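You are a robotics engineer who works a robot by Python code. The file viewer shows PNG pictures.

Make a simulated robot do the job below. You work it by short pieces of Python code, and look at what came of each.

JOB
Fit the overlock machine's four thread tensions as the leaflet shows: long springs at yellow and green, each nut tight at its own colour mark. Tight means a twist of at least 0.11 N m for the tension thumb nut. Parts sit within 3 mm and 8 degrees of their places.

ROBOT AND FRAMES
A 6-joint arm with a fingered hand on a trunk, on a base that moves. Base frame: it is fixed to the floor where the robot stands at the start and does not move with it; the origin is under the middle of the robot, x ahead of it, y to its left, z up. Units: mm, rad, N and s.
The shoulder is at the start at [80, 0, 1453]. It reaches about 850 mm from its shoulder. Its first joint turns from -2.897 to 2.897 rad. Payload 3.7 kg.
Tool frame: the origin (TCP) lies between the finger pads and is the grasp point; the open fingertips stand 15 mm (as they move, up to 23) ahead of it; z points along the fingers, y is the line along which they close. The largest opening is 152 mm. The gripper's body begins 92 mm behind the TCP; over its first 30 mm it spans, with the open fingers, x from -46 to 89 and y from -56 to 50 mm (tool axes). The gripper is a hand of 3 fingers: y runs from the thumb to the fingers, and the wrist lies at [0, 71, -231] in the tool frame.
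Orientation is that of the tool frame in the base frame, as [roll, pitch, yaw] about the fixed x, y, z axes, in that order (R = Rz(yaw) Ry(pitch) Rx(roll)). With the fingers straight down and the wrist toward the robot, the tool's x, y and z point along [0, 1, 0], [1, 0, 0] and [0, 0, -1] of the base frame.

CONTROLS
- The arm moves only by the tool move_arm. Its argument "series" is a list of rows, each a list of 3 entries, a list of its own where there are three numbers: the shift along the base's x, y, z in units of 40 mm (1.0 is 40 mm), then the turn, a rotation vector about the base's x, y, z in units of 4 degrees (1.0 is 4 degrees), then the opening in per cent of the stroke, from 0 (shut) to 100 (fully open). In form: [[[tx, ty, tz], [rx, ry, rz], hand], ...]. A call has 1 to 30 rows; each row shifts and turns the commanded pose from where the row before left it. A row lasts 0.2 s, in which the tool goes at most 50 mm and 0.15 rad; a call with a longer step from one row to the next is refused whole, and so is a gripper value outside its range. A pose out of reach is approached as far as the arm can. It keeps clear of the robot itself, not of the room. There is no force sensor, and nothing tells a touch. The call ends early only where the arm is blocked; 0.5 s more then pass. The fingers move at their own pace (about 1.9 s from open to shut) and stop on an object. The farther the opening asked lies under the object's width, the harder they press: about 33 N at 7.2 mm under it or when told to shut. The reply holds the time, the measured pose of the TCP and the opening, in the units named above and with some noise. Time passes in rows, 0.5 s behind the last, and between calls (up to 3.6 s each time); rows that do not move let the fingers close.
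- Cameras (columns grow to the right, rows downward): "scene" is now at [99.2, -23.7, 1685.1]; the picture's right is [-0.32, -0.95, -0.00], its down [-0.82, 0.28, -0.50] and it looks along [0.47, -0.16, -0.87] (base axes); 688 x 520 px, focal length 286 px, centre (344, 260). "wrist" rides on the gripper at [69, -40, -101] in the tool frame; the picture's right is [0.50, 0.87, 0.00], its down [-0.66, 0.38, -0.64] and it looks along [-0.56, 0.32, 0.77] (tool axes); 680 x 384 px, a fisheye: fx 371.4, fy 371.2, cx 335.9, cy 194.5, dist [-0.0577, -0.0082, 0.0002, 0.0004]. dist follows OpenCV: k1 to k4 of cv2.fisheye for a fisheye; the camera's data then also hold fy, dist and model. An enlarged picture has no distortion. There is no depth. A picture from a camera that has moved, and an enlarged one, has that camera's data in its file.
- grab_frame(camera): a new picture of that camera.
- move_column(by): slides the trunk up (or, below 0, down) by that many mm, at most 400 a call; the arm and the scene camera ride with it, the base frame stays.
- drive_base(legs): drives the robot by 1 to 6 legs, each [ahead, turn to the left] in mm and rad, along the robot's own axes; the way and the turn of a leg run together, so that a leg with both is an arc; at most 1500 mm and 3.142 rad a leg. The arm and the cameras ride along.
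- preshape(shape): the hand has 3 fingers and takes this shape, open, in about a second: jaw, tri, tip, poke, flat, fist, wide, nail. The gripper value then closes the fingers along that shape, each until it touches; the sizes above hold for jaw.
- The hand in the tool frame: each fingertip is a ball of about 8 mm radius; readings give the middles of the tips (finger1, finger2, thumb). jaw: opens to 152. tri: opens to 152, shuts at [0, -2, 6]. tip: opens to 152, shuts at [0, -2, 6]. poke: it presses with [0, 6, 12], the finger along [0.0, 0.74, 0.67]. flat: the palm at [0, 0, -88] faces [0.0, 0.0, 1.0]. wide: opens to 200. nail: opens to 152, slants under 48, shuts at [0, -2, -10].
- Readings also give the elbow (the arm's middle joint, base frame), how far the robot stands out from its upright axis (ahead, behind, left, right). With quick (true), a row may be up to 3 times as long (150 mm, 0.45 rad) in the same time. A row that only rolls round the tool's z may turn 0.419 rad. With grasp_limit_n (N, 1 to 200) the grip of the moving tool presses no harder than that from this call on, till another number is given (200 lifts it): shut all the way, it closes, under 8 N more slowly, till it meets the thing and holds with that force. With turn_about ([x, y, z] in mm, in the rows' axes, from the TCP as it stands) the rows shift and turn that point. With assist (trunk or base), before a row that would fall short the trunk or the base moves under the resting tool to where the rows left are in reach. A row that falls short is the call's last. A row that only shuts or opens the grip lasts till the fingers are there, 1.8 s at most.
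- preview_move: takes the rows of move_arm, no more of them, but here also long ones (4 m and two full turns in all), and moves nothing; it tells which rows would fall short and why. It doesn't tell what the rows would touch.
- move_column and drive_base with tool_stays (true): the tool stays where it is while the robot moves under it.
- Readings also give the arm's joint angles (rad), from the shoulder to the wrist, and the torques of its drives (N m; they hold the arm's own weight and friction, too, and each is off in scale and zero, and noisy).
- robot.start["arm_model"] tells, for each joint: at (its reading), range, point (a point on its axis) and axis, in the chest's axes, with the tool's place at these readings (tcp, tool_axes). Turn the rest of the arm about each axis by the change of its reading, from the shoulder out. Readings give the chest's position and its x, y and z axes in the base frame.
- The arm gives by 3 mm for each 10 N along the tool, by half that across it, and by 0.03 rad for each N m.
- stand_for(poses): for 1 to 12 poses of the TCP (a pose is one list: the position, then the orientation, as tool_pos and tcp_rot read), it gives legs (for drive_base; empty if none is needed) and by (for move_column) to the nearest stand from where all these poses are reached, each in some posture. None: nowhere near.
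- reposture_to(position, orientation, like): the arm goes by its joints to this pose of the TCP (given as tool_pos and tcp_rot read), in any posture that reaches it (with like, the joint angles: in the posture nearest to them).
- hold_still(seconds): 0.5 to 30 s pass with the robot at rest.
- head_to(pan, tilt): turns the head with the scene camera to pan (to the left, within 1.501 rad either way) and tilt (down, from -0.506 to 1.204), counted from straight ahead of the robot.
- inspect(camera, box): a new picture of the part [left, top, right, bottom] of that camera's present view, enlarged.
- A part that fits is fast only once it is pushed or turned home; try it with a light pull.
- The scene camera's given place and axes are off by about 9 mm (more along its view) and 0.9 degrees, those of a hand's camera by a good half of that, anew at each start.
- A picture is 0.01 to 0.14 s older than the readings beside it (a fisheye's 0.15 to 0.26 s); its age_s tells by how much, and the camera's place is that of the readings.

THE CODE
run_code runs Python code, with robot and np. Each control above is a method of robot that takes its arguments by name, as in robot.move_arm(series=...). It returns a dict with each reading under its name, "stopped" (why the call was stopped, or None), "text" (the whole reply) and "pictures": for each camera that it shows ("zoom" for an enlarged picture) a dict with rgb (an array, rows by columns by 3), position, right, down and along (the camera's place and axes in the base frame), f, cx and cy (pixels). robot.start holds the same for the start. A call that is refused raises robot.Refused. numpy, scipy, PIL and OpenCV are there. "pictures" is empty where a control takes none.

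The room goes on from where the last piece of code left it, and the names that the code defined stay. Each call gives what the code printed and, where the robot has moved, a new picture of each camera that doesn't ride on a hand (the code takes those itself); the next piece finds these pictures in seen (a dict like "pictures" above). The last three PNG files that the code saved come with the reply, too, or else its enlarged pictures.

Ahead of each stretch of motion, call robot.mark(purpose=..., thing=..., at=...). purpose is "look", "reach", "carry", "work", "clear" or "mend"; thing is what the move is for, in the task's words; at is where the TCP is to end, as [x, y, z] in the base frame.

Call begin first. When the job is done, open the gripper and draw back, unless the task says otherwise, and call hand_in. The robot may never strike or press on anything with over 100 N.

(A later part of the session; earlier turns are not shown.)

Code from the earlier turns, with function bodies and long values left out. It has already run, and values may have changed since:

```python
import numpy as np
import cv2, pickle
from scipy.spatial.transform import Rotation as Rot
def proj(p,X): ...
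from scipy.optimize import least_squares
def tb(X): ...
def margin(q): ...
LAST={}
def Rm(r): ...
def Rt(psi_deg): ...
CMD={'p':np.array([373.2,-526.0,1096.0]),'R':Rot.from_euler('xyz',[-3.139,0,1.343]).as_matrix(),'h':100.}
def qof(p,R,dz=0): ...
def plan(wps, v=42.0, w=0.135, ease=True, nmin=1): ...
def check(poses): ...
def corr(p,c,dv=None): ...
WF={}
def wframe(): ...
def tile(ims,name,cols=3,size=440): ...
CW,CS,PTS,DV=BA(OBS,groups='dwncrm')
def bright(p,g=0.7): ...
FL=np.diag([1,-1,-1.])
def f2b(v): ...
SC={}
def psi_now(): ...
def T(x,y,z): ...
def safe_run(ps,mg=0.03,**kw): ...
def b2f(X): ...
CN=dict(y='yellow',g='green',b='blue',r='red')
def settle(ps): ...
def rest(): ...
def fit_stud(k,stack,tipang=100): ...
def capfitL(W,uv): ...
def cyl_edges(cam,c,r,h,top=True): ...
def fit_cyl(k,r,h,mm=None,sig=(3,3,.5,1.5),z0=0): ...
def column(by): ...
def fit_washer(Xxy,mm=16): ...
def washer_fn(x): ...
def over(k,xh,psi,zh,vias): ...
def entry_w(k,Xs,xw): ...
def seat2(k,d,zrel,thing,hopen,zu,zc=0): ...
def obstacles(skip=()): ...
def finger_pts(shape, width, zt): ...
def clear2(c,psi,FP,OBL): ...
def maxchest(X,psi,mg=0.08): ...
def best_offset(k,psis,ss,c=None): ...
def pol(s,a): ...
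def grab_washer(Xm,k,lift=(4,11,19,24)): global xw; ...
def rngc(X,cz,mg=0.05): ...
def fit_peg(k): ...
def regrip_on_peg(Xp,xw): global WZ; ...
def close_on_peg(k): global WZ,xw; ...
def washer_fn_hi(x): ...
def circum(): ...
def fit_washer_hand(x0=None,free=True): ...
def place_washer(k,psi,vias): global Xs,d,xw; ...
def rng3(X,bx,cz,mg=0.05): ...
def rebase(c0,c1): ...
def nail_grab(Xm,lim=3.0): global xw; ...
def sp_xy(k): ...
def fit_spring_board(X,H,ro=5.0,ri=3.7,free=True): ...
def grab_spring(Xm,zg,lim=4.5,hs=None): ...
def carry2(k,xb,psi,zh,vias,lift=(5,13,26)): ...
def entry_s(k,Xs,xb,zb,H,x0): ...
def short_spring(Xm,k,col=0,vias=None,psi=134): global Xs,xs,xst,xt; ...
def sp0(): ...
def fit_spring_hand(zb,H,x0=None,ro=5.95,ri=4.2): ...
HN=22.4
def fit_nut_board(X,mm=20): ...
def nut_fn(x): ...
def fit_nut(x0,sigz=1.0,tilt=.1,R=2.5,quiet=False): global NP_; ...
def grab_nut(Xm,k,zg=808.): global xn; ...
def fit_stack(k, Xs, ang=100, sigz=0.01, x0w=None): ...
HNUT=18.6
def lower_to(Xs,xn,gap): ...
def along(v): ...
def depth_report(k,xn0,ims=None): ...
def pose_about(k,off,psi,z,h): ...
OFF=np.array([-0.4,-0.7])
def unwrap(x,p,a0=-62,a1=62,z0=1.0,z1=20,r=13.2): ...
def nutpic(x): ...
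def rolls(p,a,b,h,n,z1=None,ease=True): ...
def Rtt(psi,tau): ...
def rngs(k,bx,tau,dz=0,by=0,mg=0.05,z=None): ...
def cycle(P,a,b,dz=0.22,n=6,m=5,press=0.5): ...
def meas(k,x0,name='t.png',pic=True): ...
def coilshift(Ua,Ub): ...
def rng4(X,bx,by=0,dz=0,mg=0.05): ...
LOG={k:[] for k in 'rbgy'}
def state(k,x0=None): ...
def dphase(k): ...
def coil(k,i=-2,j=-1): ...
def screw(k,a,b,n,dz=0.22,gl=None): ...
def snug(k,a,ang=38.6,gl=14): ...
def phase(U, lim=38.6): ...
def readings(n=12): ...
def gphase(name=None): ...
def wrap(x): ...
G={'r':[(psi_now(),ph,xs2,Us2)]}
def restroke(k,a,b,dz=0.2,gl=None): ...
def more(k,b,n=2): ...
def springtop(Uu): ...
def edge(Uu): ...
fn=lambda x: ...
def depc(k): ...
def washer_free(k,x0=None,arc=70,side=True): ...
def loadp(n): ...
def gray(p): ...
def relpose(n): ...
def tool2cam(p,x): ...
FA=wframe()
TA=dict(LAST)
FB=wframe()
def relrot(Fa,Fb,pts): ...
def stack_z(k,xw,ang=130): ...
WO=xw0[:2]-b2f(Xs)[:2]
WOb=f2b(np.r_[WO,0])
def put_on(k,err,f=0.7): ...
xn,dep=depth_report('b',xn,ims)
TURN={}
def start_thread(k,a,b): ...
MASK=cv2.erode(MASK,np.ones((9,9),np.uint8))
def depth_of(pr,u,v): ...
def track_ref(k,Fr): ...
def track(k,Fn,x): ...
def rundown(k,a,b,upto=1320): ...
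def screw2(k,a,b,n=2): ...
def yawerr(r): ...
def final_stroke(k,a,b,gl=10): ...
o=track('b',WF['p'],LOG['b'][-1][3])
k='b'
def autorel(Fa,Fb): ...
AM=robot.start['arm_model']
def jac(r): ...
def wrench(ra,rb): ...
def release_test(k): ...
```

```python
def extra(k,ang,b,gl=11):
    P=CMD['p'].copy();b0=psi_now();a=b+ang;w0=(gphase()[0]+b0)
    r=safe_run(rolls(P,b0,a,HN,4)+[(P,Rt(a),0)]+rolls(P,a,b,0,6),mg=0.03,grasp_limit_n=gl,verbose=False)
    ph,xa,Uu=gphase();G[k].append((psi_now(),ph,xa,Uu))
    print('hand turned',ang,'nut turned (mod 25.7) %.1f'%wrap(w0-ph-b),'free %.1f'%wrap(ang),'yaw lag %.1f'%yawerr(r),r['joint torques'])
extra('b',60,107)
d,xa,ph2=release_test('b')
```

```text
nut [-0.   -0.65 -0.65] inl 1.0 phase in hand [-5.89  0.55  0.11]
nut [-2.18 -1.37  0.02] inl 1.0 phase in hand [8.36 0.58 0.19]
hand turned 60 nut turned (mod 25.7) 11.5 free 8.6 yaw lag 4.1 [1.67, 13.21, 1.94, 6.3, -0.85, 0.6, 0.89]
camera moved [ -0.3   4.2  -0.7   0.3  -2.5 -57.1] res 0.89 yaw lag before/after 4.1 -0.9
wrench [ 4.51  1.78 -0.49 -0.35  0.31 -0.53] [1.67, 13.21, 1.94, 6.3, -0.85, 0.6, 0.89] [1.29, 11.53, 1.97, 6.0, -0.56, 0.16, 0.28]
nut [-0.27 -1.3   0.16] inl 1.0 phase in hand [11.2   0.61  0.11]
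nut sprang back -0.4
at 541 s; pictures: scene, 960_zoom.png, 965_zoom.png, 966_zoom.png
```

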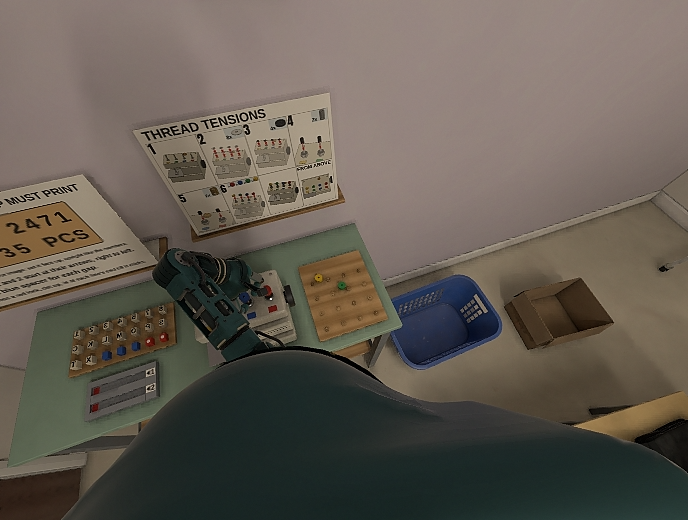

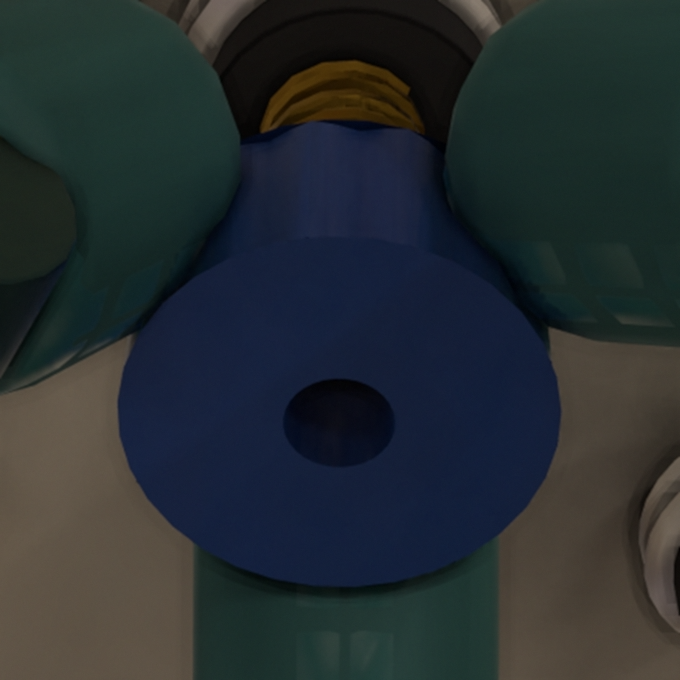

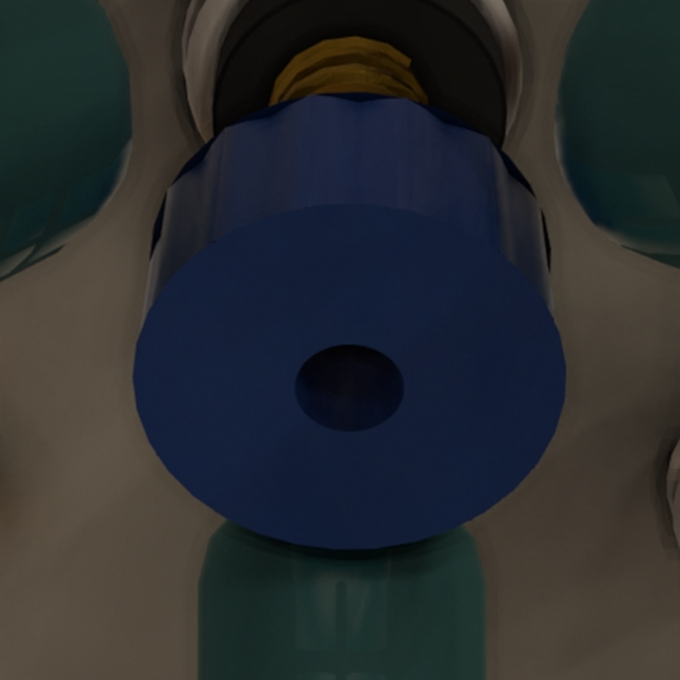

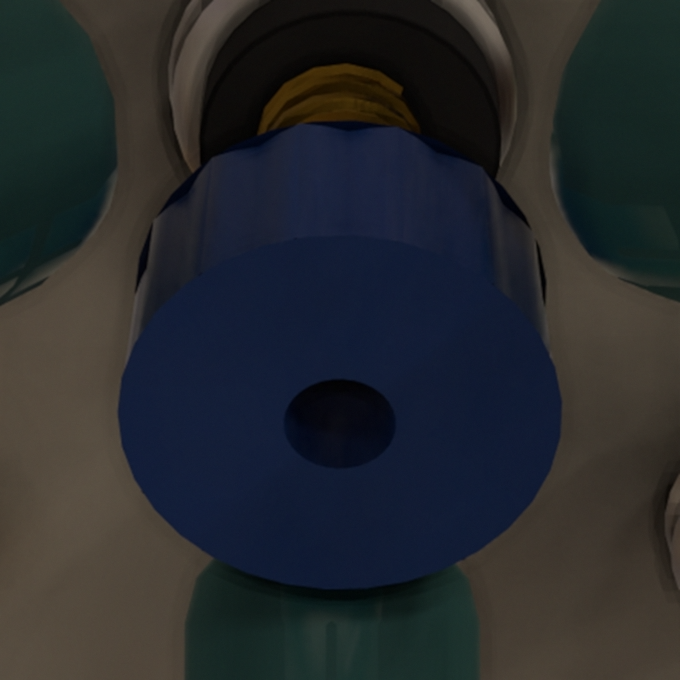

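```python
base=np.array([1.15,11.7,1.97,5.9,-0.56,0.15,0.31])
def wz(k,psi,t,b=base):
    q=qof(np.r_[SC[k][:2],997.],Rt(psi));return np.linalg.solve(jac({'joint angles':q}),(np.array(t)-b)[[0,1,3,4,5,6]]).round(2)
for psi,t in [(104,[2.31,9.14,1.95,4.75,-0.96,-0.11,0.15]),(100,[1.77,12.22,1.98,5.92,-1.03,0.57,0.53]),(103,[0.29,12.64,1.93,6.61,-0.47,1.17,0.74]),(111,[2.42,12.14,2.06,6.34,-1.31,0.58,0.35]),(111,[1.56,13.04,2.04,6.78,-0.99,0.88,0.59]),(99,[1.86,12.61,1.97,6.08,-0.99,0.7,0.59])]: print('red free',psi,wz('r',psi,t))
b2=np.array([1.37,9.69,1.94,6.13,-0.53,0.43,0.29])
for psi,t in [(141,[1.19,10.11,1.94,6.31,-0.57,0.62,0.38]),(141,[0.49,11.7,2.04,6.93,-0.1,1.03,0.49]),(139,[0.21,10.45,1.95,6.99,0.1,0.73,1.01]),(127,[0.35,12.51,2.03,6.88,-0.23,0.74,1.01])]: print('red',psi,wz('r',psi,t,b2))
for psi,t in [(120,[0.89,11.39,1.96,6.0,-0.59,0.41,0.48]),(107,[0.35,13.68,1.92,6.52,-0.57,0.28,0.64]),(107,[1.67,13.21,1.94,6.3,-0.85,0.6,0.89])]: print('blue',psi,wz('b',psi,t))
```

```text
red free 104 [-1.83 -3.42 -3.63  0.04 -0.23  0.08]
red free 100 [ 2.42 -0.95 -0.76 -0.22  0.06 -0.09]
red free 103 [ 0.79  1.62 -1.13 -0.14 -0.87  0.26]
red free 111 [ 0.78 -3.41  0.82  0.1  -0.27  0.13]
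red free 111 [ 1.39 -1.08  1.14  0.03 -0.44  0.1 ]
red free 99 [ 3.15 -1.06 -0.56 -0.12  0.1  -0.1 ]
red 141 [ 0.53  0.67  0.11 -0.13 -0.09 -0.05]
red 141 [2.54 2.43 1.74 0.01 0.19 0.07]
red 139 [-1.58  3.29  0.66  0.19 -0.73 -0.24]
red 127 [ 4.38  5.05  1.85 -0.42  0.55 -0.72]
blue 120 [-1.01  0.12 -1.01  0.01 -0.56  0.09]
blue 107 [ 2.09  3.62  1.87 -0.51  0.24 -0.38]
blue 107 [ 3.78  0.95 -0.24 -0.15  0.15 -0.44]
at 541 s; pictures: none, as the robot has not moved
```

```python
def resync(f=0.7):
    e=np.array(LAST['tool_pos'])-CMD['p']-[1,1.6,0.8];CMD['p']=CMD['p']+f*e;print('resync',f*e)
def to_board(key,psi,drop,vias,up=(6,18),dpsi=(2,6)):
    Xb=np.r_[sp_xy(key)[:2],808.];P0=CMD['p'].copy();p0=psi_now()
    tg=np.r_[(Xb-Rt(psi)@FL@np.array([-.4,-.5,0]))[:2],831+drop]
    sv=dict(CMD);pre=[(P0+[0,0,z],Rt(p0+d),HN) for z,d in zip(up,dpsi)];CMD['p'],CMD['R']=pre[-1][:2]
    ps=plan([(T(*v[:3]),Rt(v[3]),HN) for v in vias]+[(tg,Rt(psi),HN)],v=46,ease=False);CMD.update(sv)
    last=ps[-1];a=ps[-2][0];ps=pre+ps[:-1]+[(last[0]+f*(a-last[0]),last[1],HN) for f in (0.35,0)]
    print([tb(p[0]).round().tolist() for p in ps],check(ps),'grasp margin',margin(qof(Xb,Rt(psi),-drop)));return Xb,ps
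resync()
DROP=35.
Xb,ps=to_board('ng',115,DROP,[(584,118,1032,117),(598,50,1032,117),(608,-20,1005,116),(616,-110,935,115)])
```

```text
resync [-0.07 -0.46  0.43]
[[581.0, 130.0, 1002.0], [581.0, 130.0, 1014.0], [588.0, 96.0, 1032.0], [598.0, 51.0, 1032.0], [604.0, 9.0, 1016.0], [609.0, -32.0, 996.0], [612.0, -68.0, 968.0], [615.0, -104.0, 940.0], [617.0, -132.0, 904.0], [618.0, -149.0, 879.0], [619.0, -158.0, 866.0]] [0.07, 0.08, 0.11, 0.17, 0.26, 0.37, 0.5, 0.64, 0.8, 0.66, 0.57] grasp margin 0.41908356672085717
at 541 s; pictures: none, as the robot has not moved
```

```python
robot.mark(purpose='reach',thing='green nut',at=[float(a) for a in Xb])
safe_run(ps);column(-DROP);rest()
print(np.array(LAST['tool_pos'])-CMD['p'])
Xm,x,inl,im=fit_nut_board(Xb);print(Xm-Xb)
xx,i1,im2=fit_nut(np.r_[x[:3]],sigz=3)
tile([im,bright(WF['p'],.6)],'t.png',2,680)
```

```text
t 543.5 tcp(table) [ 620.19 -154.37  867.  ] err [1.95 3.05 1.  ] mrad [-2.95  1.43 -0.49] w 35.0 chest [ 104.6  -15.9 1473.6] stopped None
column -35.0 travel -35.0 tool dz -34.5 err [-0.15  4.95  1.5 ] chest [ 104.   -16.3 1443.5] None
[0.15 4.75 1.3 ]
nut [  0.22   1.89 -25.4   13.36   3.37] expected [ -0.4  -0.5 -25.4] 1.0
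[-0.12 -2.47 -2.4 ]
nut [  0.18   1.84 -25.46] tilt [ 0.12 -0.19] inl 1.0 w 35.0 tips (array([-0.37, -0.51]), np.float64(25.23370030751083))
at 545 s; pictures: scene, t.png
```

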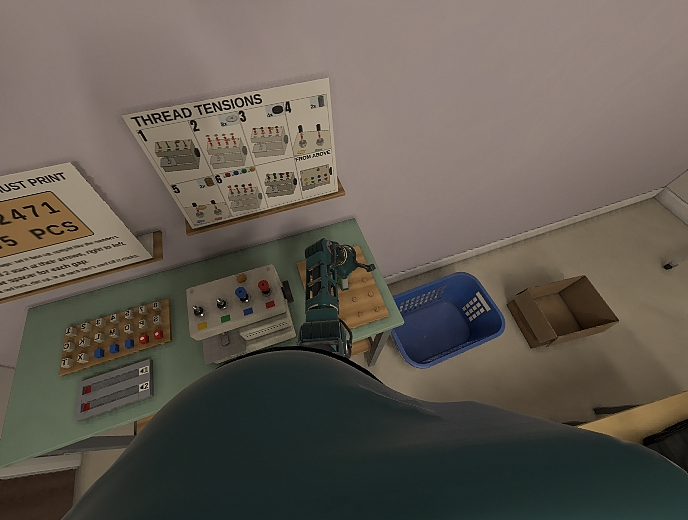

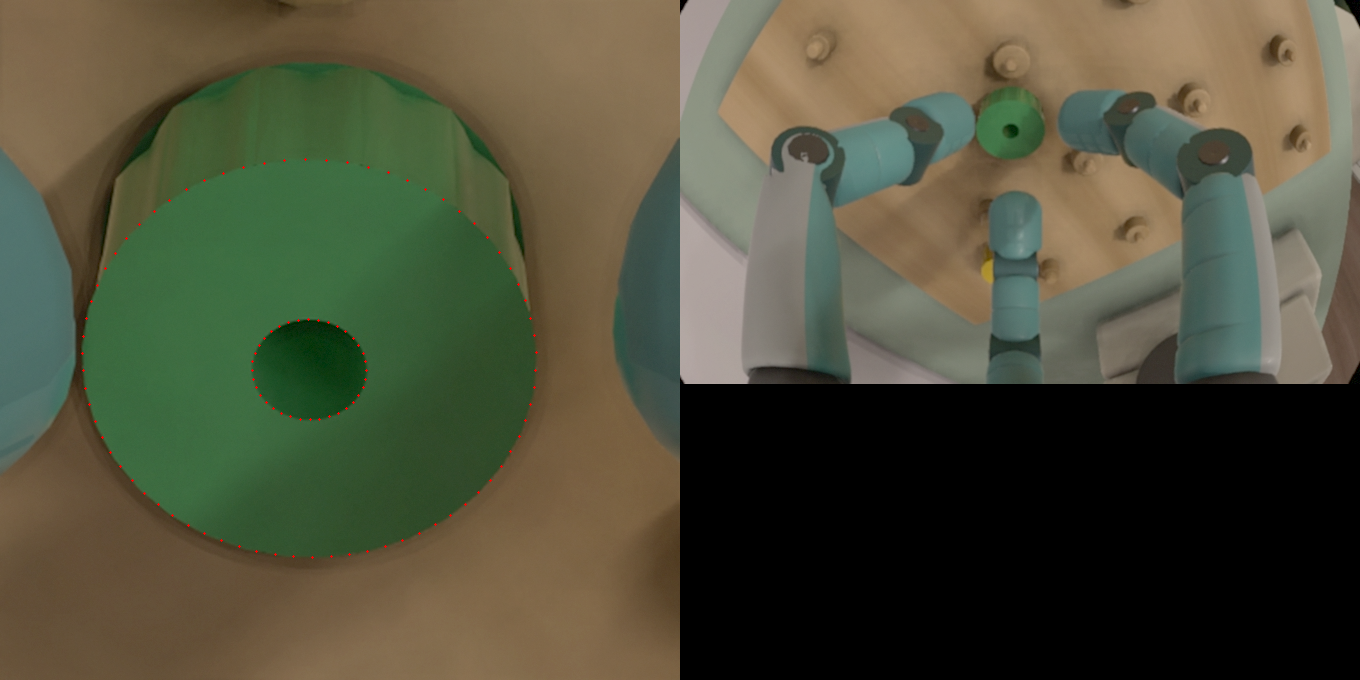

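```python
dd=np.array([0,2.2,0]);CMD['p']=CMD['p']+dd;Xm=Xm+dd
inl,im0=grab_nut(Xm,'g')
assert inl>0.9 and np.abs(xn[3:]).max()<0.06
print(LAST['trunk travel left (down, up)'])
column(DROP)
vias=[(622,-115,955,124),(625,-40,1020,142),(622,60,1037,163),(608,140,1038,180)]
pz=over('g',xn,192,SC['g'][2]+41,vias);print([tb(p[0]).round().tolist() for p in pz],check(pz))
```

```text
t 547.9 tcp(table) [ 618.94 -157.33  810.1 ] err [0.18 0.72 2.1 ] mrad [-1.97  1.63 -0.49] w 22.5 chest [ 104.5  -16.5 1443.5] stopped None
t 549.0 tcp(table) [ 619.19 -157.99  833.6 ] err [0.28 0.02 0.6 ] mrad [-1.97  1.63 -0.49] w 22.6 chest [ 104.4  -16.4 1443.5] stopped None
nut [-1.16  0.36 -2.6 ] tilt [-0.71  0.9 ] inl 1.0 w 22.6 tips (array([-1.93,  0.02]), np.float64(18.61896904060623))
[-802.0, 38.0]
column 35.0 travel 35.0 tool dz 35.3 err [0.18 1.12 0.9 ] chest [ 105.2  -16.4 1474.1] None
[[620.0, -138.0, 909.0], [622.0, -118.0, 950.0], [623.0, -87.0, 979.0], [624.0, -55.0, 1007.0], [624.0, -21.0, 1023.0], [623.0, 16.0, 1029.0], [622.0, 52.0, 1036.0], [617.0, 88.0, 1037.0], [611.0, 124.0, 1038.0], [598.0, 159.0, 1037.0], [586.0, 179.0, 1036.0], [581.0, 189.0, 1036.0], [579.0, 192.0, 1035.0]] [0.82, 0.7, 0.58, 0.48, 0.4, 0.34, 0.28, 0.23, 0.18, 0.14, 0.05, 0.08, 0.09]
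at 550 s; pictures: scene, 979_zoom.png
```

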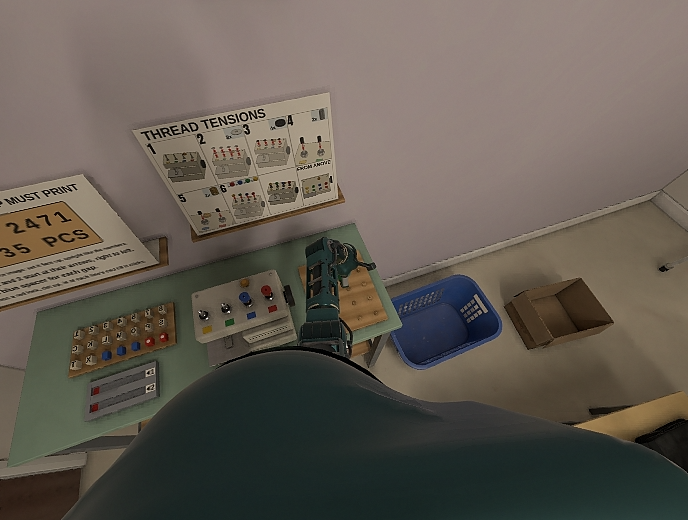

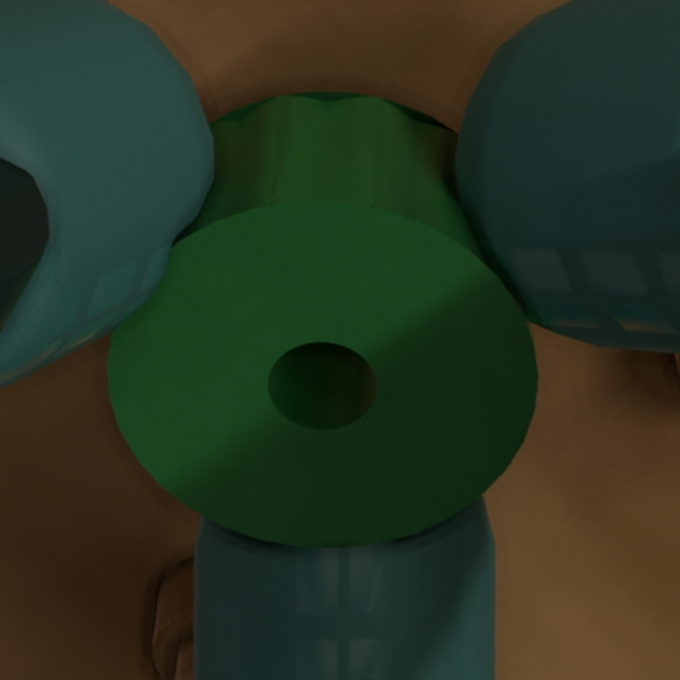

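```python
carry2('g',xn,192,SC['g'][2]+41,vias,lift=())
xn,i1,im1=fit_nut(xn)
Xs,i2,im2=fit_stud('g','spring',tipang=120)
xw0,i3,im3=fit_stack('g',Xs,130)
print(stack_z('g',xw0))
tile([im1,im2,im3],'t.png',3,500)
```

```text
[0.82, 0.7, 0.58, 0.48, 0.4, 0.34, 0.28, 0.23, 0.18, 0.14, 0.05, 0.08, 0.09]
t 553.2 tcp(table) [ 579.1   193.37 1035.2 ] err [ 0.48  1.3  -0.2 ] mrad [ 3.97 -1.68  1.6 ] w 22.7 chest [ 105.   -16.  1474.1] stopped None
nut [-1.14  0.43 -2.6 ] tilt [0.87 1.42] inl 1.0 w 22.4 tips (array([-1.85, -0.2 ]), np.float64(18.43449520575034))
stud g [-0.11  0.18  0.    0.  ] inl 1.0 vs known [-0.2  -1.05  0.  ]
washer [  0.04   0.25 -71.4 ] expected [ -0.11   0.18 -71.4 ] 1.0
(array([ -0.16,   0.15, -71.98]), 1.0)
at 554 s; pictures: scene, t.png
```

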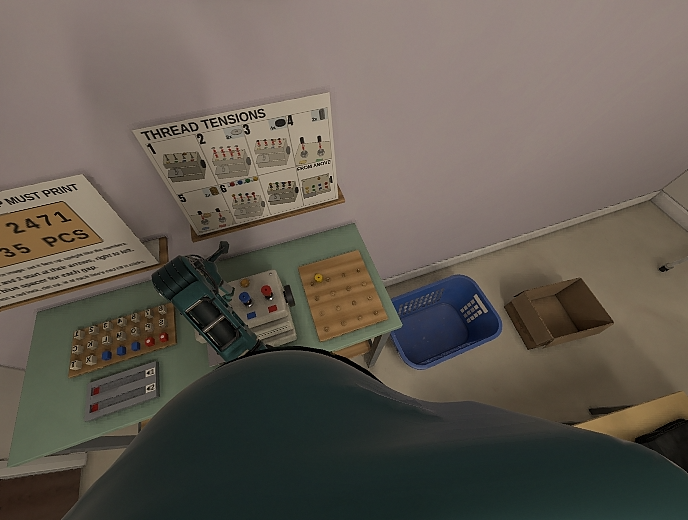

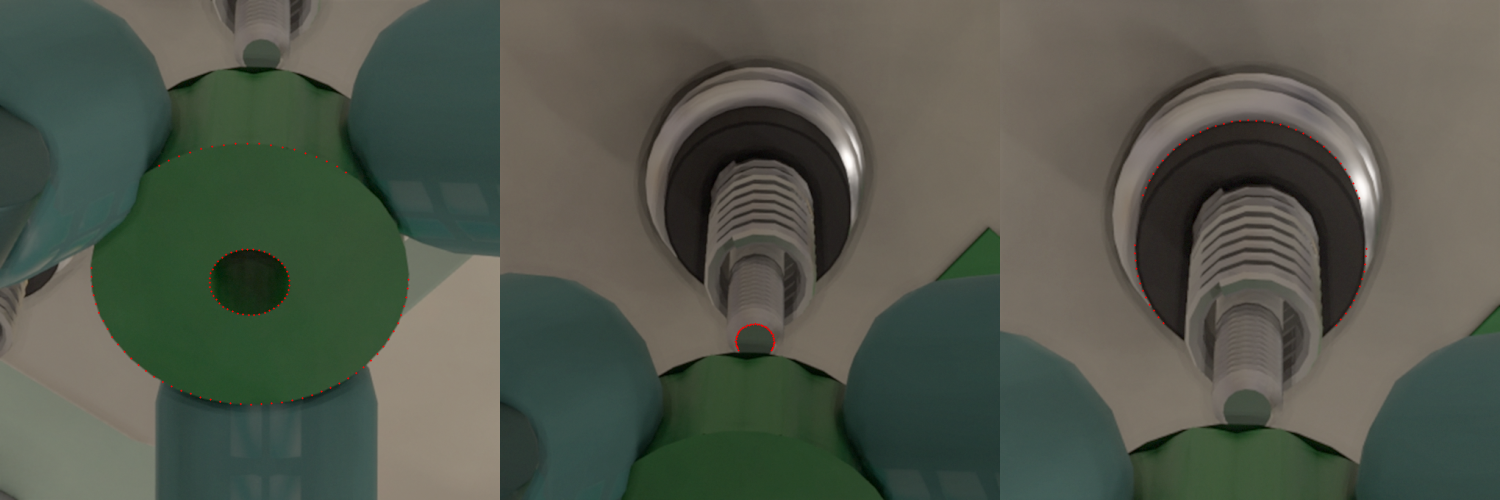

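```python
def line_up(k):
    global xn,WO,WOb
    WO=xw0[:2]-b2f(Xs)[:2];WOb=f2b(np.r_[WO,0]);print(WO)
    lower_to(Xs,xn,1.0);rest()
    xn,i1,im1=fit_nut(xn)
    xb=np.array([xn[0]-xn[3]*HNUT,xn[1]-xn[4]*HNUT,xn[2]-HNUT])
    xw1,i3,im3=fit_stack(k,Xs,60,x0w=WO)
    err=xw1[:2]-WO-xb[:2];print('stud minus bore',err,along(err),np.array(LAST['tool_pos'])-CMD['p'])
    tile([im1,im3],'t.png',2,600);return err
err=line_up('g')
```

```text
[0.14 0.07]
t 555.2 tcp(table) [ 580.15  192.39 1018.7 ] err [1.09 1.41 2.1 ] mrad [ 3.97 -1.68  1.6 ] w 22.8 chest [ 104.9  -16.2 1474.1] stopped None
nut [-1.18  0.12 -2.68] tilt [ 0.51 -0.23] inl 1.0 w 23.3 tips (array([-1.57, -0.29]), np.float64(18.14904744795341))
washer [ -0.45  -0.93 -52.6 ] expected [ -1.28   0.04 -52.6 ] 1.0
stud minus bore [ 0.75 -1.2 ] (np.float64(0.0790153544568637), np.float64(-1.4112624864483314)) [1.09 1.41 2.1 ]
at 556 s; pictures: scene, t.png
```

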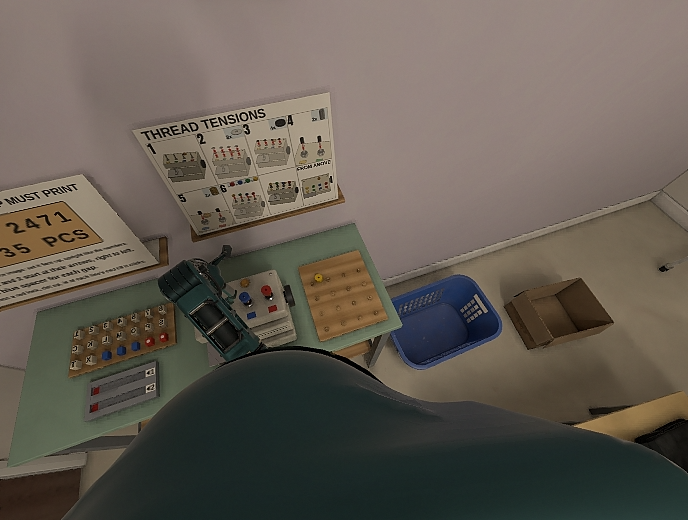

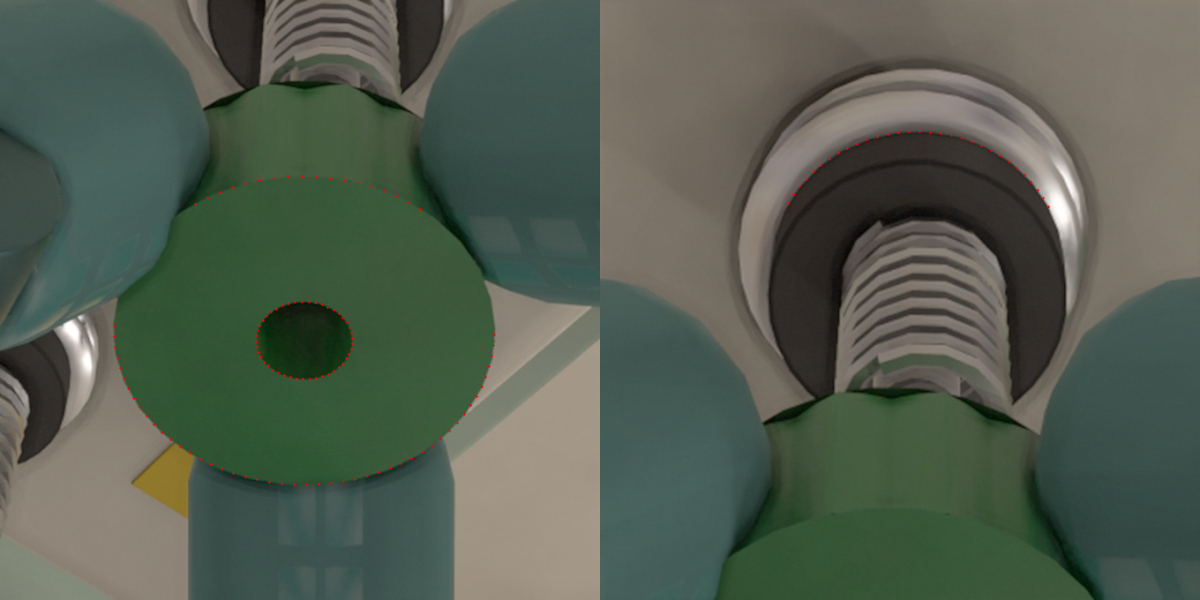

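```python
put_on('g',err+np.array([-.2,-.1]),0.9)
ims=[];xn,dep=depth_report('g',xn,ims);print(dep)
tile(ims,'t.png',2,600)
```

```text
t 557.6 tcp(table) [ 578.61  191.92 1009.9 ] err [0.67 1.79 1.6 ] mrad [ 3.97 -1.68  1.6 ] w 22.9 chest [ 104.4  -16.2 1475. ] stopped None
washer [ -0.67   0.33 -44.3 ] expected [ -1.28   0.04 -44.3 ] 1.0
nut in hand [-1.16  0.15 -2.39] [0.06 0.24] | commanded depth 7.1, arm held back 0.6, across -0.1 torq [1.24, 8.56, 1.93, 5.73, -0.11, 0.52, 0.31] w 22.4
6.456764555694026
at 558 s; pictures: scene, t.png
```

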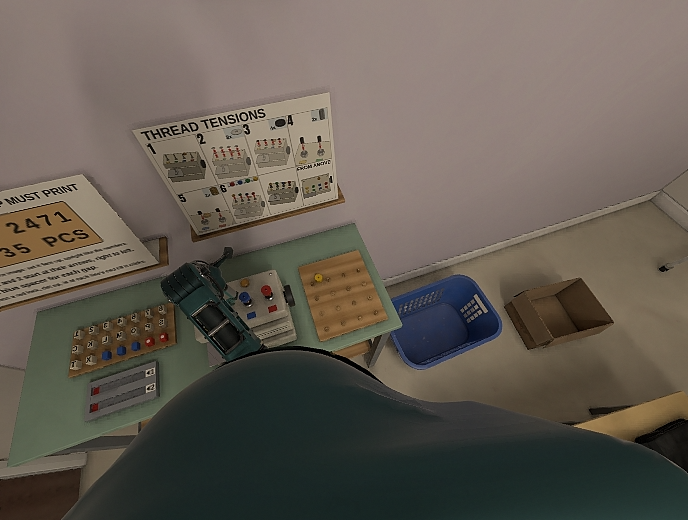

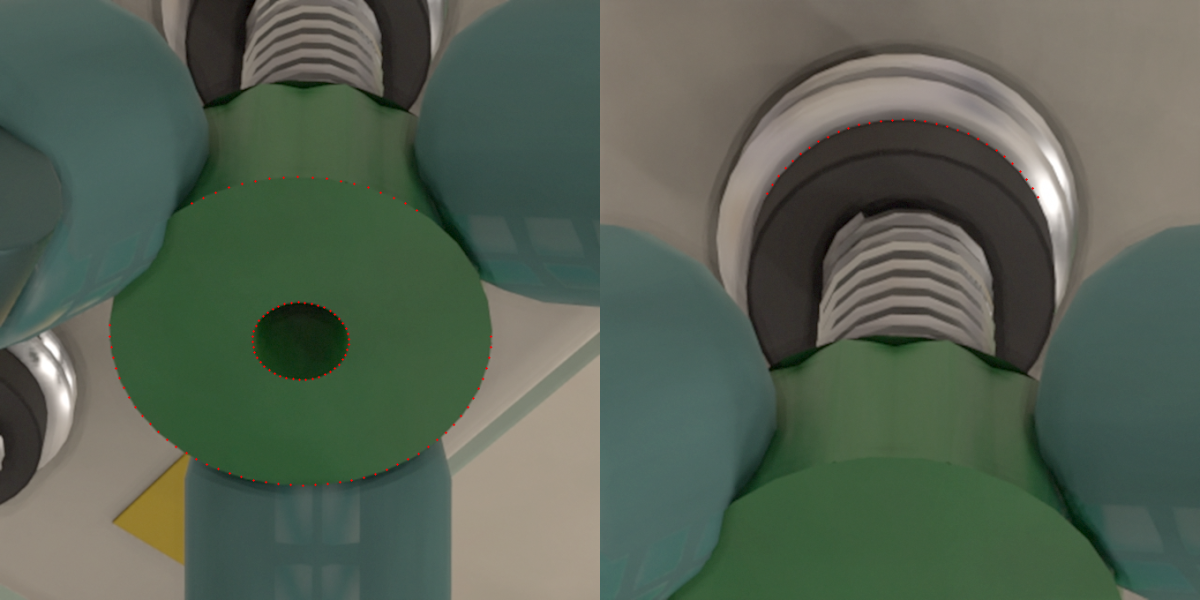

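```python
def start_thread(k,a,b,press=0.6):
    robot.mark(purpose='work',thing='screw the %s nut down'%CN[k],at=[float(v) for v in SC[k][:2]]+[float(SC[k][2]+9)])
    z=CMD['p'][2];C=CMD['p']+f2b([xn[0]-OFF[0],xn[1]-OFF[1],0])
    n=int(np.ceil(np.radians(a-b)/0.148))+1;w=np.ones(n);w[0]=w[-1]=.5;f=np.cumsum(w)/w.sum()
    d=np.r_[xn[:2]-OFF,0]
    ps=[(np.r_[(C-Rt(a+(b-a)*x)@FL@d)[:2],z-press*min(1,4*x)],Rt(a+(b-a)*x),0) for x in f]
    Pe=ps[-1][0];Pc=np.r_[C[:2],SC[k][2]-6.6+HNUT]
    ps+=[(Pe,Rt(b),HN),(Pc,Rt(b+7),HN)]+rolls(Pc,b+7,a-9,HN,3,ease=False)+[(Pc,Rt(a),HN)]
    print(check(ps));safe_run(ps,grasp_limit_n=10);TURN[k]=a-b;state(k)
    track_ref(k,WF['p']);track(k,WF['p'],LOG[k][-1][3])
start_thread('g',192,112)
rundown('g',192,112,upto=400)
```

```text
[0.18, 0.32, 0.46, 0.5, 0.44, 0.37, 0.3, 0.23, 0.16, 0.08, 0.05, 0.05, 0.12, 0.31, 0.49, 0.27, 0.11]
t 562.8 tcp(table) [ 579.38  193.03 1007.  ] err [0.81 1.95 0.6 ] mrad [-6.01 -0.48  6.61] w 33.4 chest [ 104.8  -16.1 1474.9] stopped None
nut [-0.01 -0.72 -0.05] tilt [ 0.5 -0. ] inl 1.0 0.98 along 0.01 across 0.19 depth 6.64
nut [-0.9  -0.99 -1.06] tilt [0.4 0.3] inl 1.0 0.75 along 0.31 across -0.10 depth 7.48
t 571.3 turned 236 count depth 6.66 err [1.21 1.66 1.54] flutes 1.7
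   heights [ 0.   -0.49]
nut [-0.13 -0.55 -0.88] tilt [0.3 0. ] inl 1.0 0.75 along 0.66 across 0.06 depth 7.68
t 579.8 turned 392 count depth 7.09 err [1.2  1.51 2.88] flutes 0.4
   heights [ 0.   -0.49 -0.9 ]
at 580 s; pictures: scene, t.png
```

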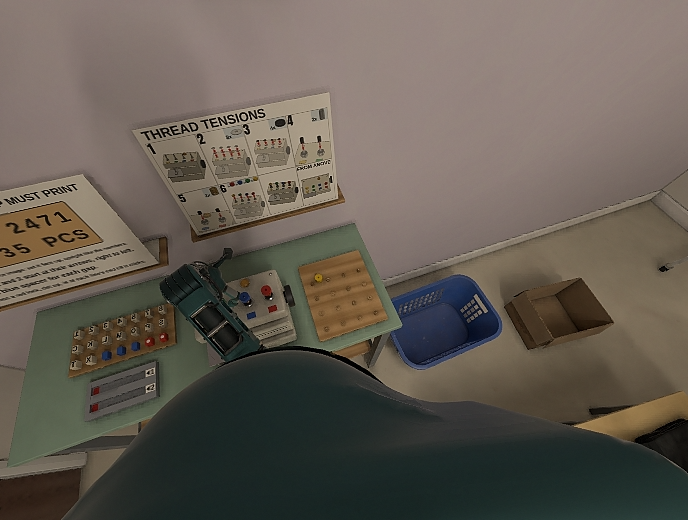

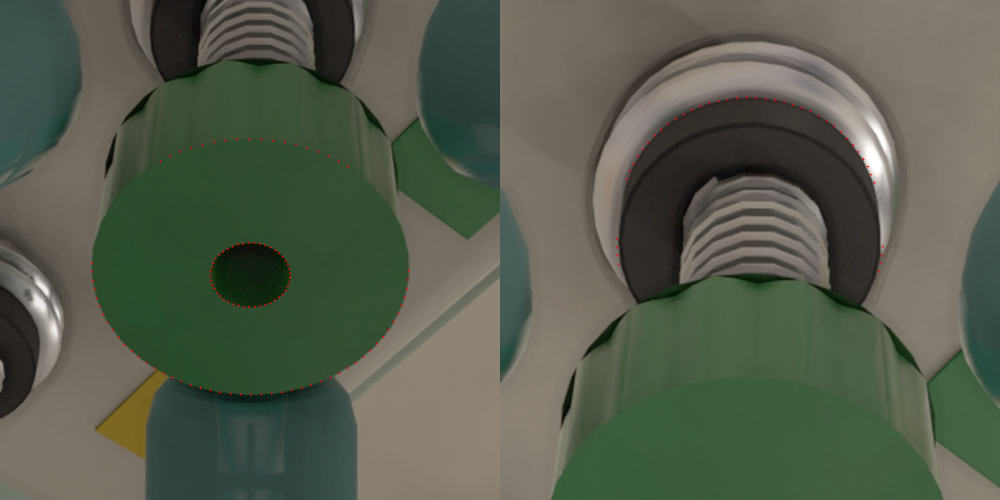

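```python
rundown('g',192,112,upto=1490)
```

```text
nut [-1.05 -0.73 -1.21] tilt [0.5 0.1] inl 0.99 0.77 along 0.25 across 0.10 depth 8.25
t 588.6 turned 548 count depth 7.52 err [0.76 1.7  0.57] flutes 3.1
   heights [ 0.   -0.49 -0.9  -1.51]
nut [ 0.12 -0.79 -0.86] tilt [0.6 0.1] inl 1.0 0.75 along 0.27 across 0.18 depth 8.79
t 597.1 turned 704 count depth 7.96 err [0.96 1.4  1.5 ] flutes -0.4
   heights [ 0.   -0.49 -0.9  -1.51 -1.67]
at 597 s; pictures: scene, t.png
```

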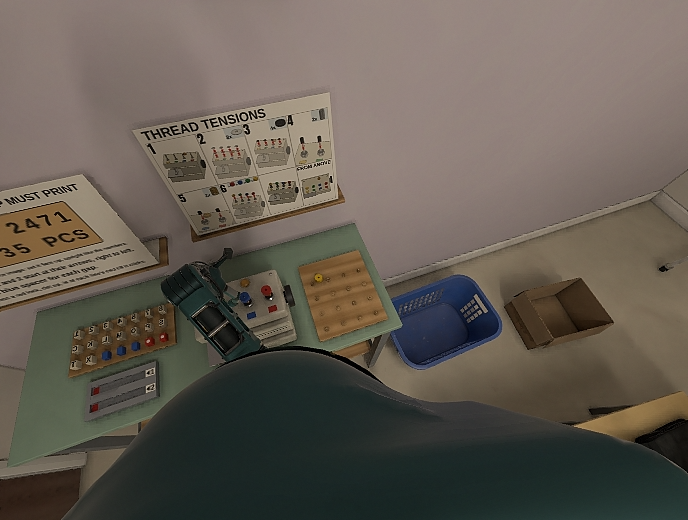

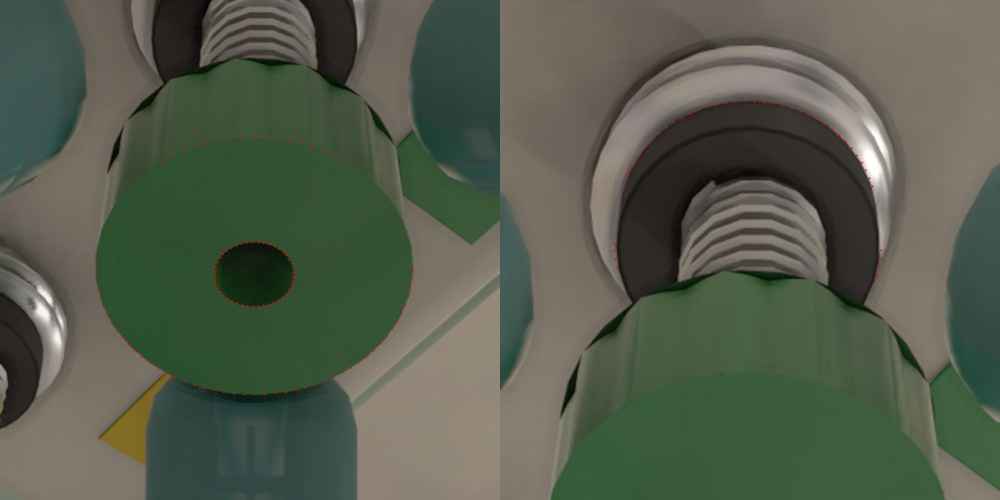

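```python
def rundown(k,a,b,upto=1320):
    while TURN[k]+2*(a-b-2)<=upto:
        screw2(k,a,b);o=track(k,WF['p'],LOG[k][-1][3]);ex=np.arange(len(o))*2*(a-b-2)/360;dv=o+ex;lag=dv[-1]-np.median(dv[:-1])
        print('   heights',(o-o[0]).round(2),'behind by %.2f'%lag)
        if lag>0.33: break
rundown('g',192,112,upto=1490)
```

```text
nut [-0.5  -0.99 -1.23] tilt [0.5 0.2] inl 1.0 0.66 along 0.62 across 0.03 depth 9.42
t 606.1 turned 860 count depth 8.39 err [1.19 2.15 2.22] flutes 2.9
   heights [ 0.   -0.49 -0.9  -1.51 -1.67 -2.38] behind by -0.18
nut [-0.43 -0.73 -1.04] tilt [0.7 0.3] inl 1.0 0.73 along 0.31 across 0.05 depth 9.87
t 614.6 turned 1016 count depth 8.82 err [2.38 1.42 2.95] flutes -1.5
   heights [ 0.   -0.49 -0.9  -1.51 -1.67 -2.38 -2.63] behind by 0.01
nut [-0.29 -0.5  -0.95] tilt [0.2 0.1] inl 1.0 0.86 along 0.29 across 0.02 depth 9.57
t 623.5 turned 1172 count depth 9.26 err [1.39 1.51 1.8 ] flutes 0.8
   heights [ 0.   -0.49 -0.9  -1.51 -1.67 -2.38 -2.63 -3.15] behind by -0.08
nut [-0.15 -0.37 -1.57] tilt [0.6 0.4] inl 1.0 0.75 along 0.14 across -0.01 depth 10.66
t 632.5 turned 1328 count depth 9.69 err [1.33 1.85 1.68] flutes 3.6
   heights [ 0.   -0.49 -0.9  -1.51 -1.67 -2.38 -2.63 -3.15 -3.33] behind by 0.18
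nut [-0.56 -0.51 -0.57] tilt [0.5 0.3] inl 0.98 0.86 along 0.04 across -0.01 depth 10.50
t 641.8 turned 1484 count depth 10.12 err [0.13 1.33 1.09] flutes -3.0
   heights [ 0.   -0.49 -0.9  -1.51 -1.67 -2.38 -2.63 -3.15 -3.33 -3.83] behind by 0.10
at 642 s; pictures: scene, t.png
```

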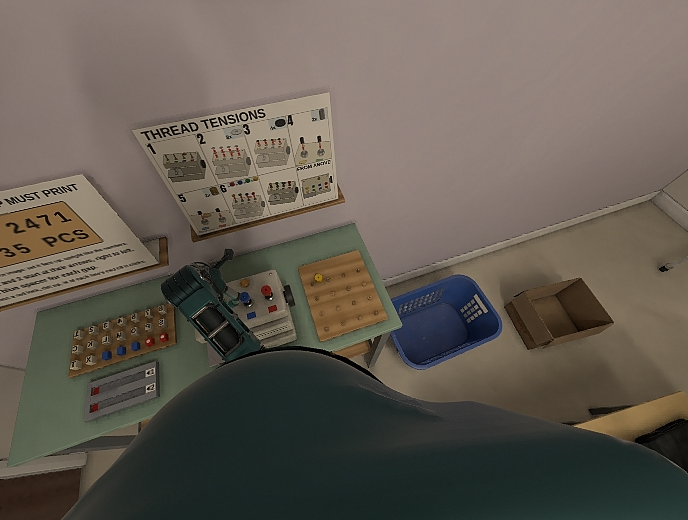

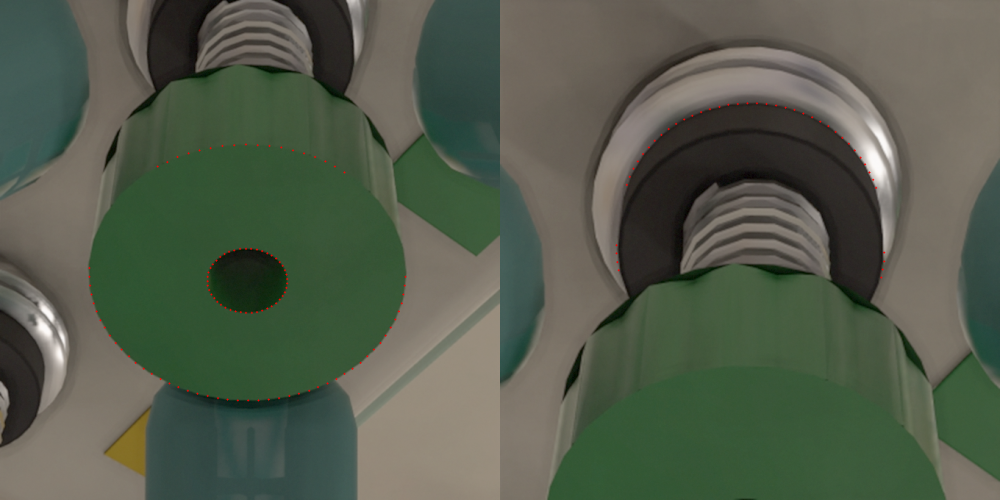

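```python
final_stroke('g',192,113,gl=11);rest();print(LAST['joint torques'],yawerr(LAST))
ph,xa,Uu=gphase();G['g'].append((psi_now(),ph,xa,Uu))
d,xa,ph2=release_test('g')
```

```text
nut [-2.24 -1.33  0.29] inl 1.0 phase in hand [-2.87  0.65  0.22]
hand turned 79 nut turned (mod 25.7) 9.7 free 1.9 yaw lag 6.4 [1.18, 13.06, 1.92, 6.68, -0.99, 0.57, 0.86] [[14.2, 7.6, 6.6], [-18.2, 9.7, 6.8], [-0.3, -17.3, 5.9]]
[1.47, 14.02, 1.98, 6.07, -0.82, 0.52, 0.81] 6.422490043223121
nut [-2.24 -1.33  0.33] inl 1.0 phase in hand [-2.91  0.64  0.27]
camera moved [ 1.7  0.8  0.2 -0.5 -2.  -9. ] res 0.18 yaw lag before/after 6.4 -1.6
wrench [ 5.25  3.22 -0.66 -0.62  0.58 -0.57] [1.47, 14.02, 1.98, 6.07, -0.82, 0.52, 0.81] [1.21, 12.24, 1.93, 5.95, -0.58, 0.13, 0.3]
nut [ 0.14 -1.53  0.14] inl 1.0 phase in hand [0.14 0.48 0.2 ]
nut sprang back 2.5
at 646 s; pictures: scene, 1062_zoom.png, 1067_zoom.png, 1068_zoom.png
```

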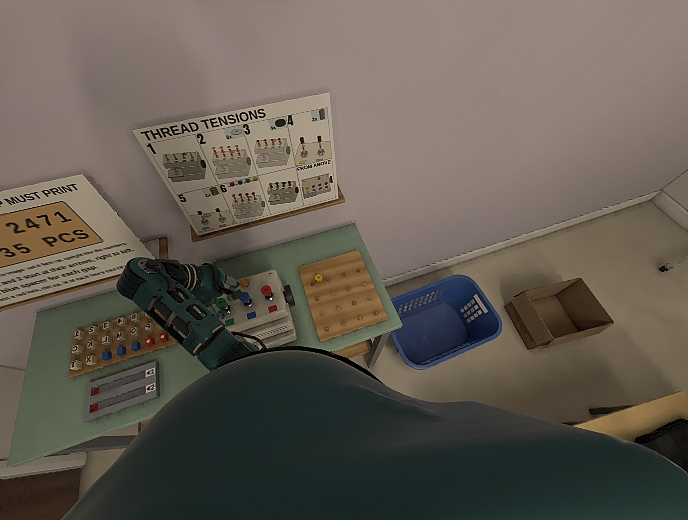

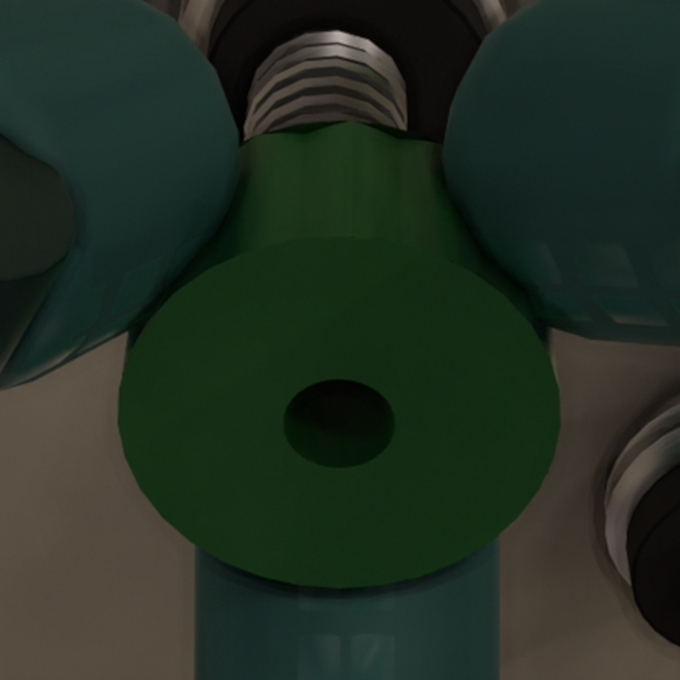

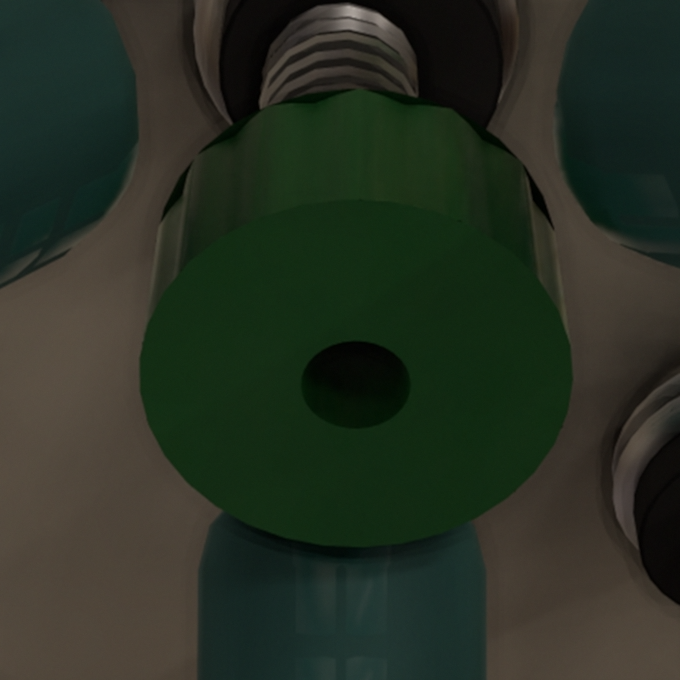

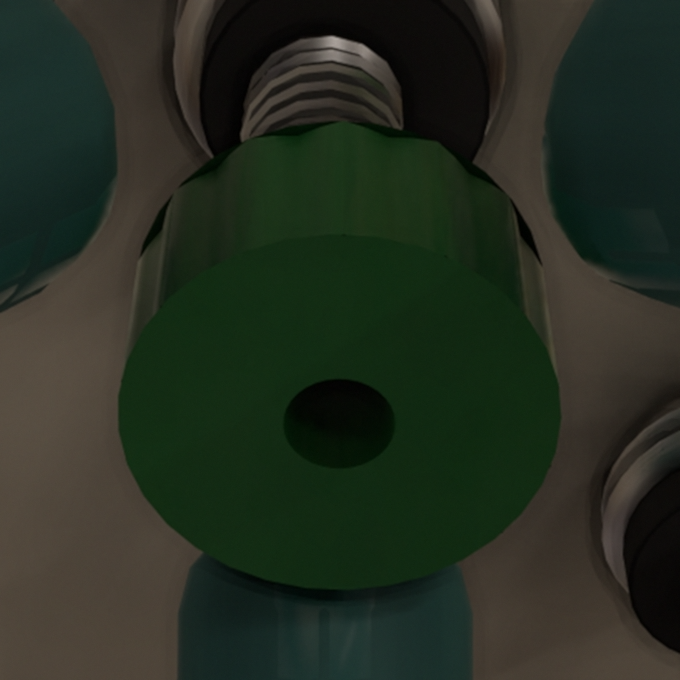

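```python
resync()
DROP=60.
Xb,ps=to_board('ny',120,DROP,[(586,178,1038,123),(618,90,1034,123),(645,10,1012,122),(665,-62,950,120)],dpsi=(2,6))
```

```text
resync [ 1.    0.44 -0.08]
[[580.0, 192.0, 1009.0], [580.0, 192.0, 1021.0], [594.0, 157.0, 1037.0], [609.0, 114.0, 1035.0], [624.0, 72.0, 1029.0], [638.0, 30.0, 1017.0], [650.0, -8.0, 996.0], [660.0, -42.0, 967.0], [667.0, -70.0, 933.0], [671.0, -82.0, 906.0], [672.0, -88.0, 891.0]] [0.07, 0.08, 0.12, 0.18, 0.26, 0.35, 0.46, 0.59, 0.71, 0.55, 0.45] grasp margin 0.2814868338177408
at 646 s; pictures: none, as the robot has not moved
```

```python
robot.mark(purpose='reach',thing='yellow nut',at=[float(a) for a in Xb])
safe_run(ps);column(-DROP);rest()
print(np.array(LAST['tool_pos'])-CMD['p'])
Xm,x,inl,im=fit_nut_board(Xb);print(Xm-Xb)
xx,i1,im2=fit_nut(np.r_[x[:3]],sigz=3)
tile([im,bright(WF['p'],.6)],'t.png',2,680)
```

```text
t 648.6 tcp(table) [671.57 -88.12 893.8 ] err [-0.7   0.43  2.8 ] mrad [-1.83  4.67 -1.75] w 34.1 chest [ 104.5  -16.2 1474.9] stopped None
column -60.0 travel -60.0 tool dz -60.8 err [-0.4   0.73  2.  ] chest [ 103.7  -15.4 1417.9] None
[-0.4   0.53  0.9 ]
nut [ -1.07  -0.68 -25.4   13.32   3.36] expected [ -0.4  -0.5 -25.4] 0.99
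[ 0.59  0.37 -2.4 ]
nut [ -1.45  -0.87 -26.12] tilt [ 0.2  -0.07] inl 1.0 w 34.1 tips (array([ 0.18, -0.54]), np.float64(25.639167762805354))
at 650 s; pictures: scene, t.png
```

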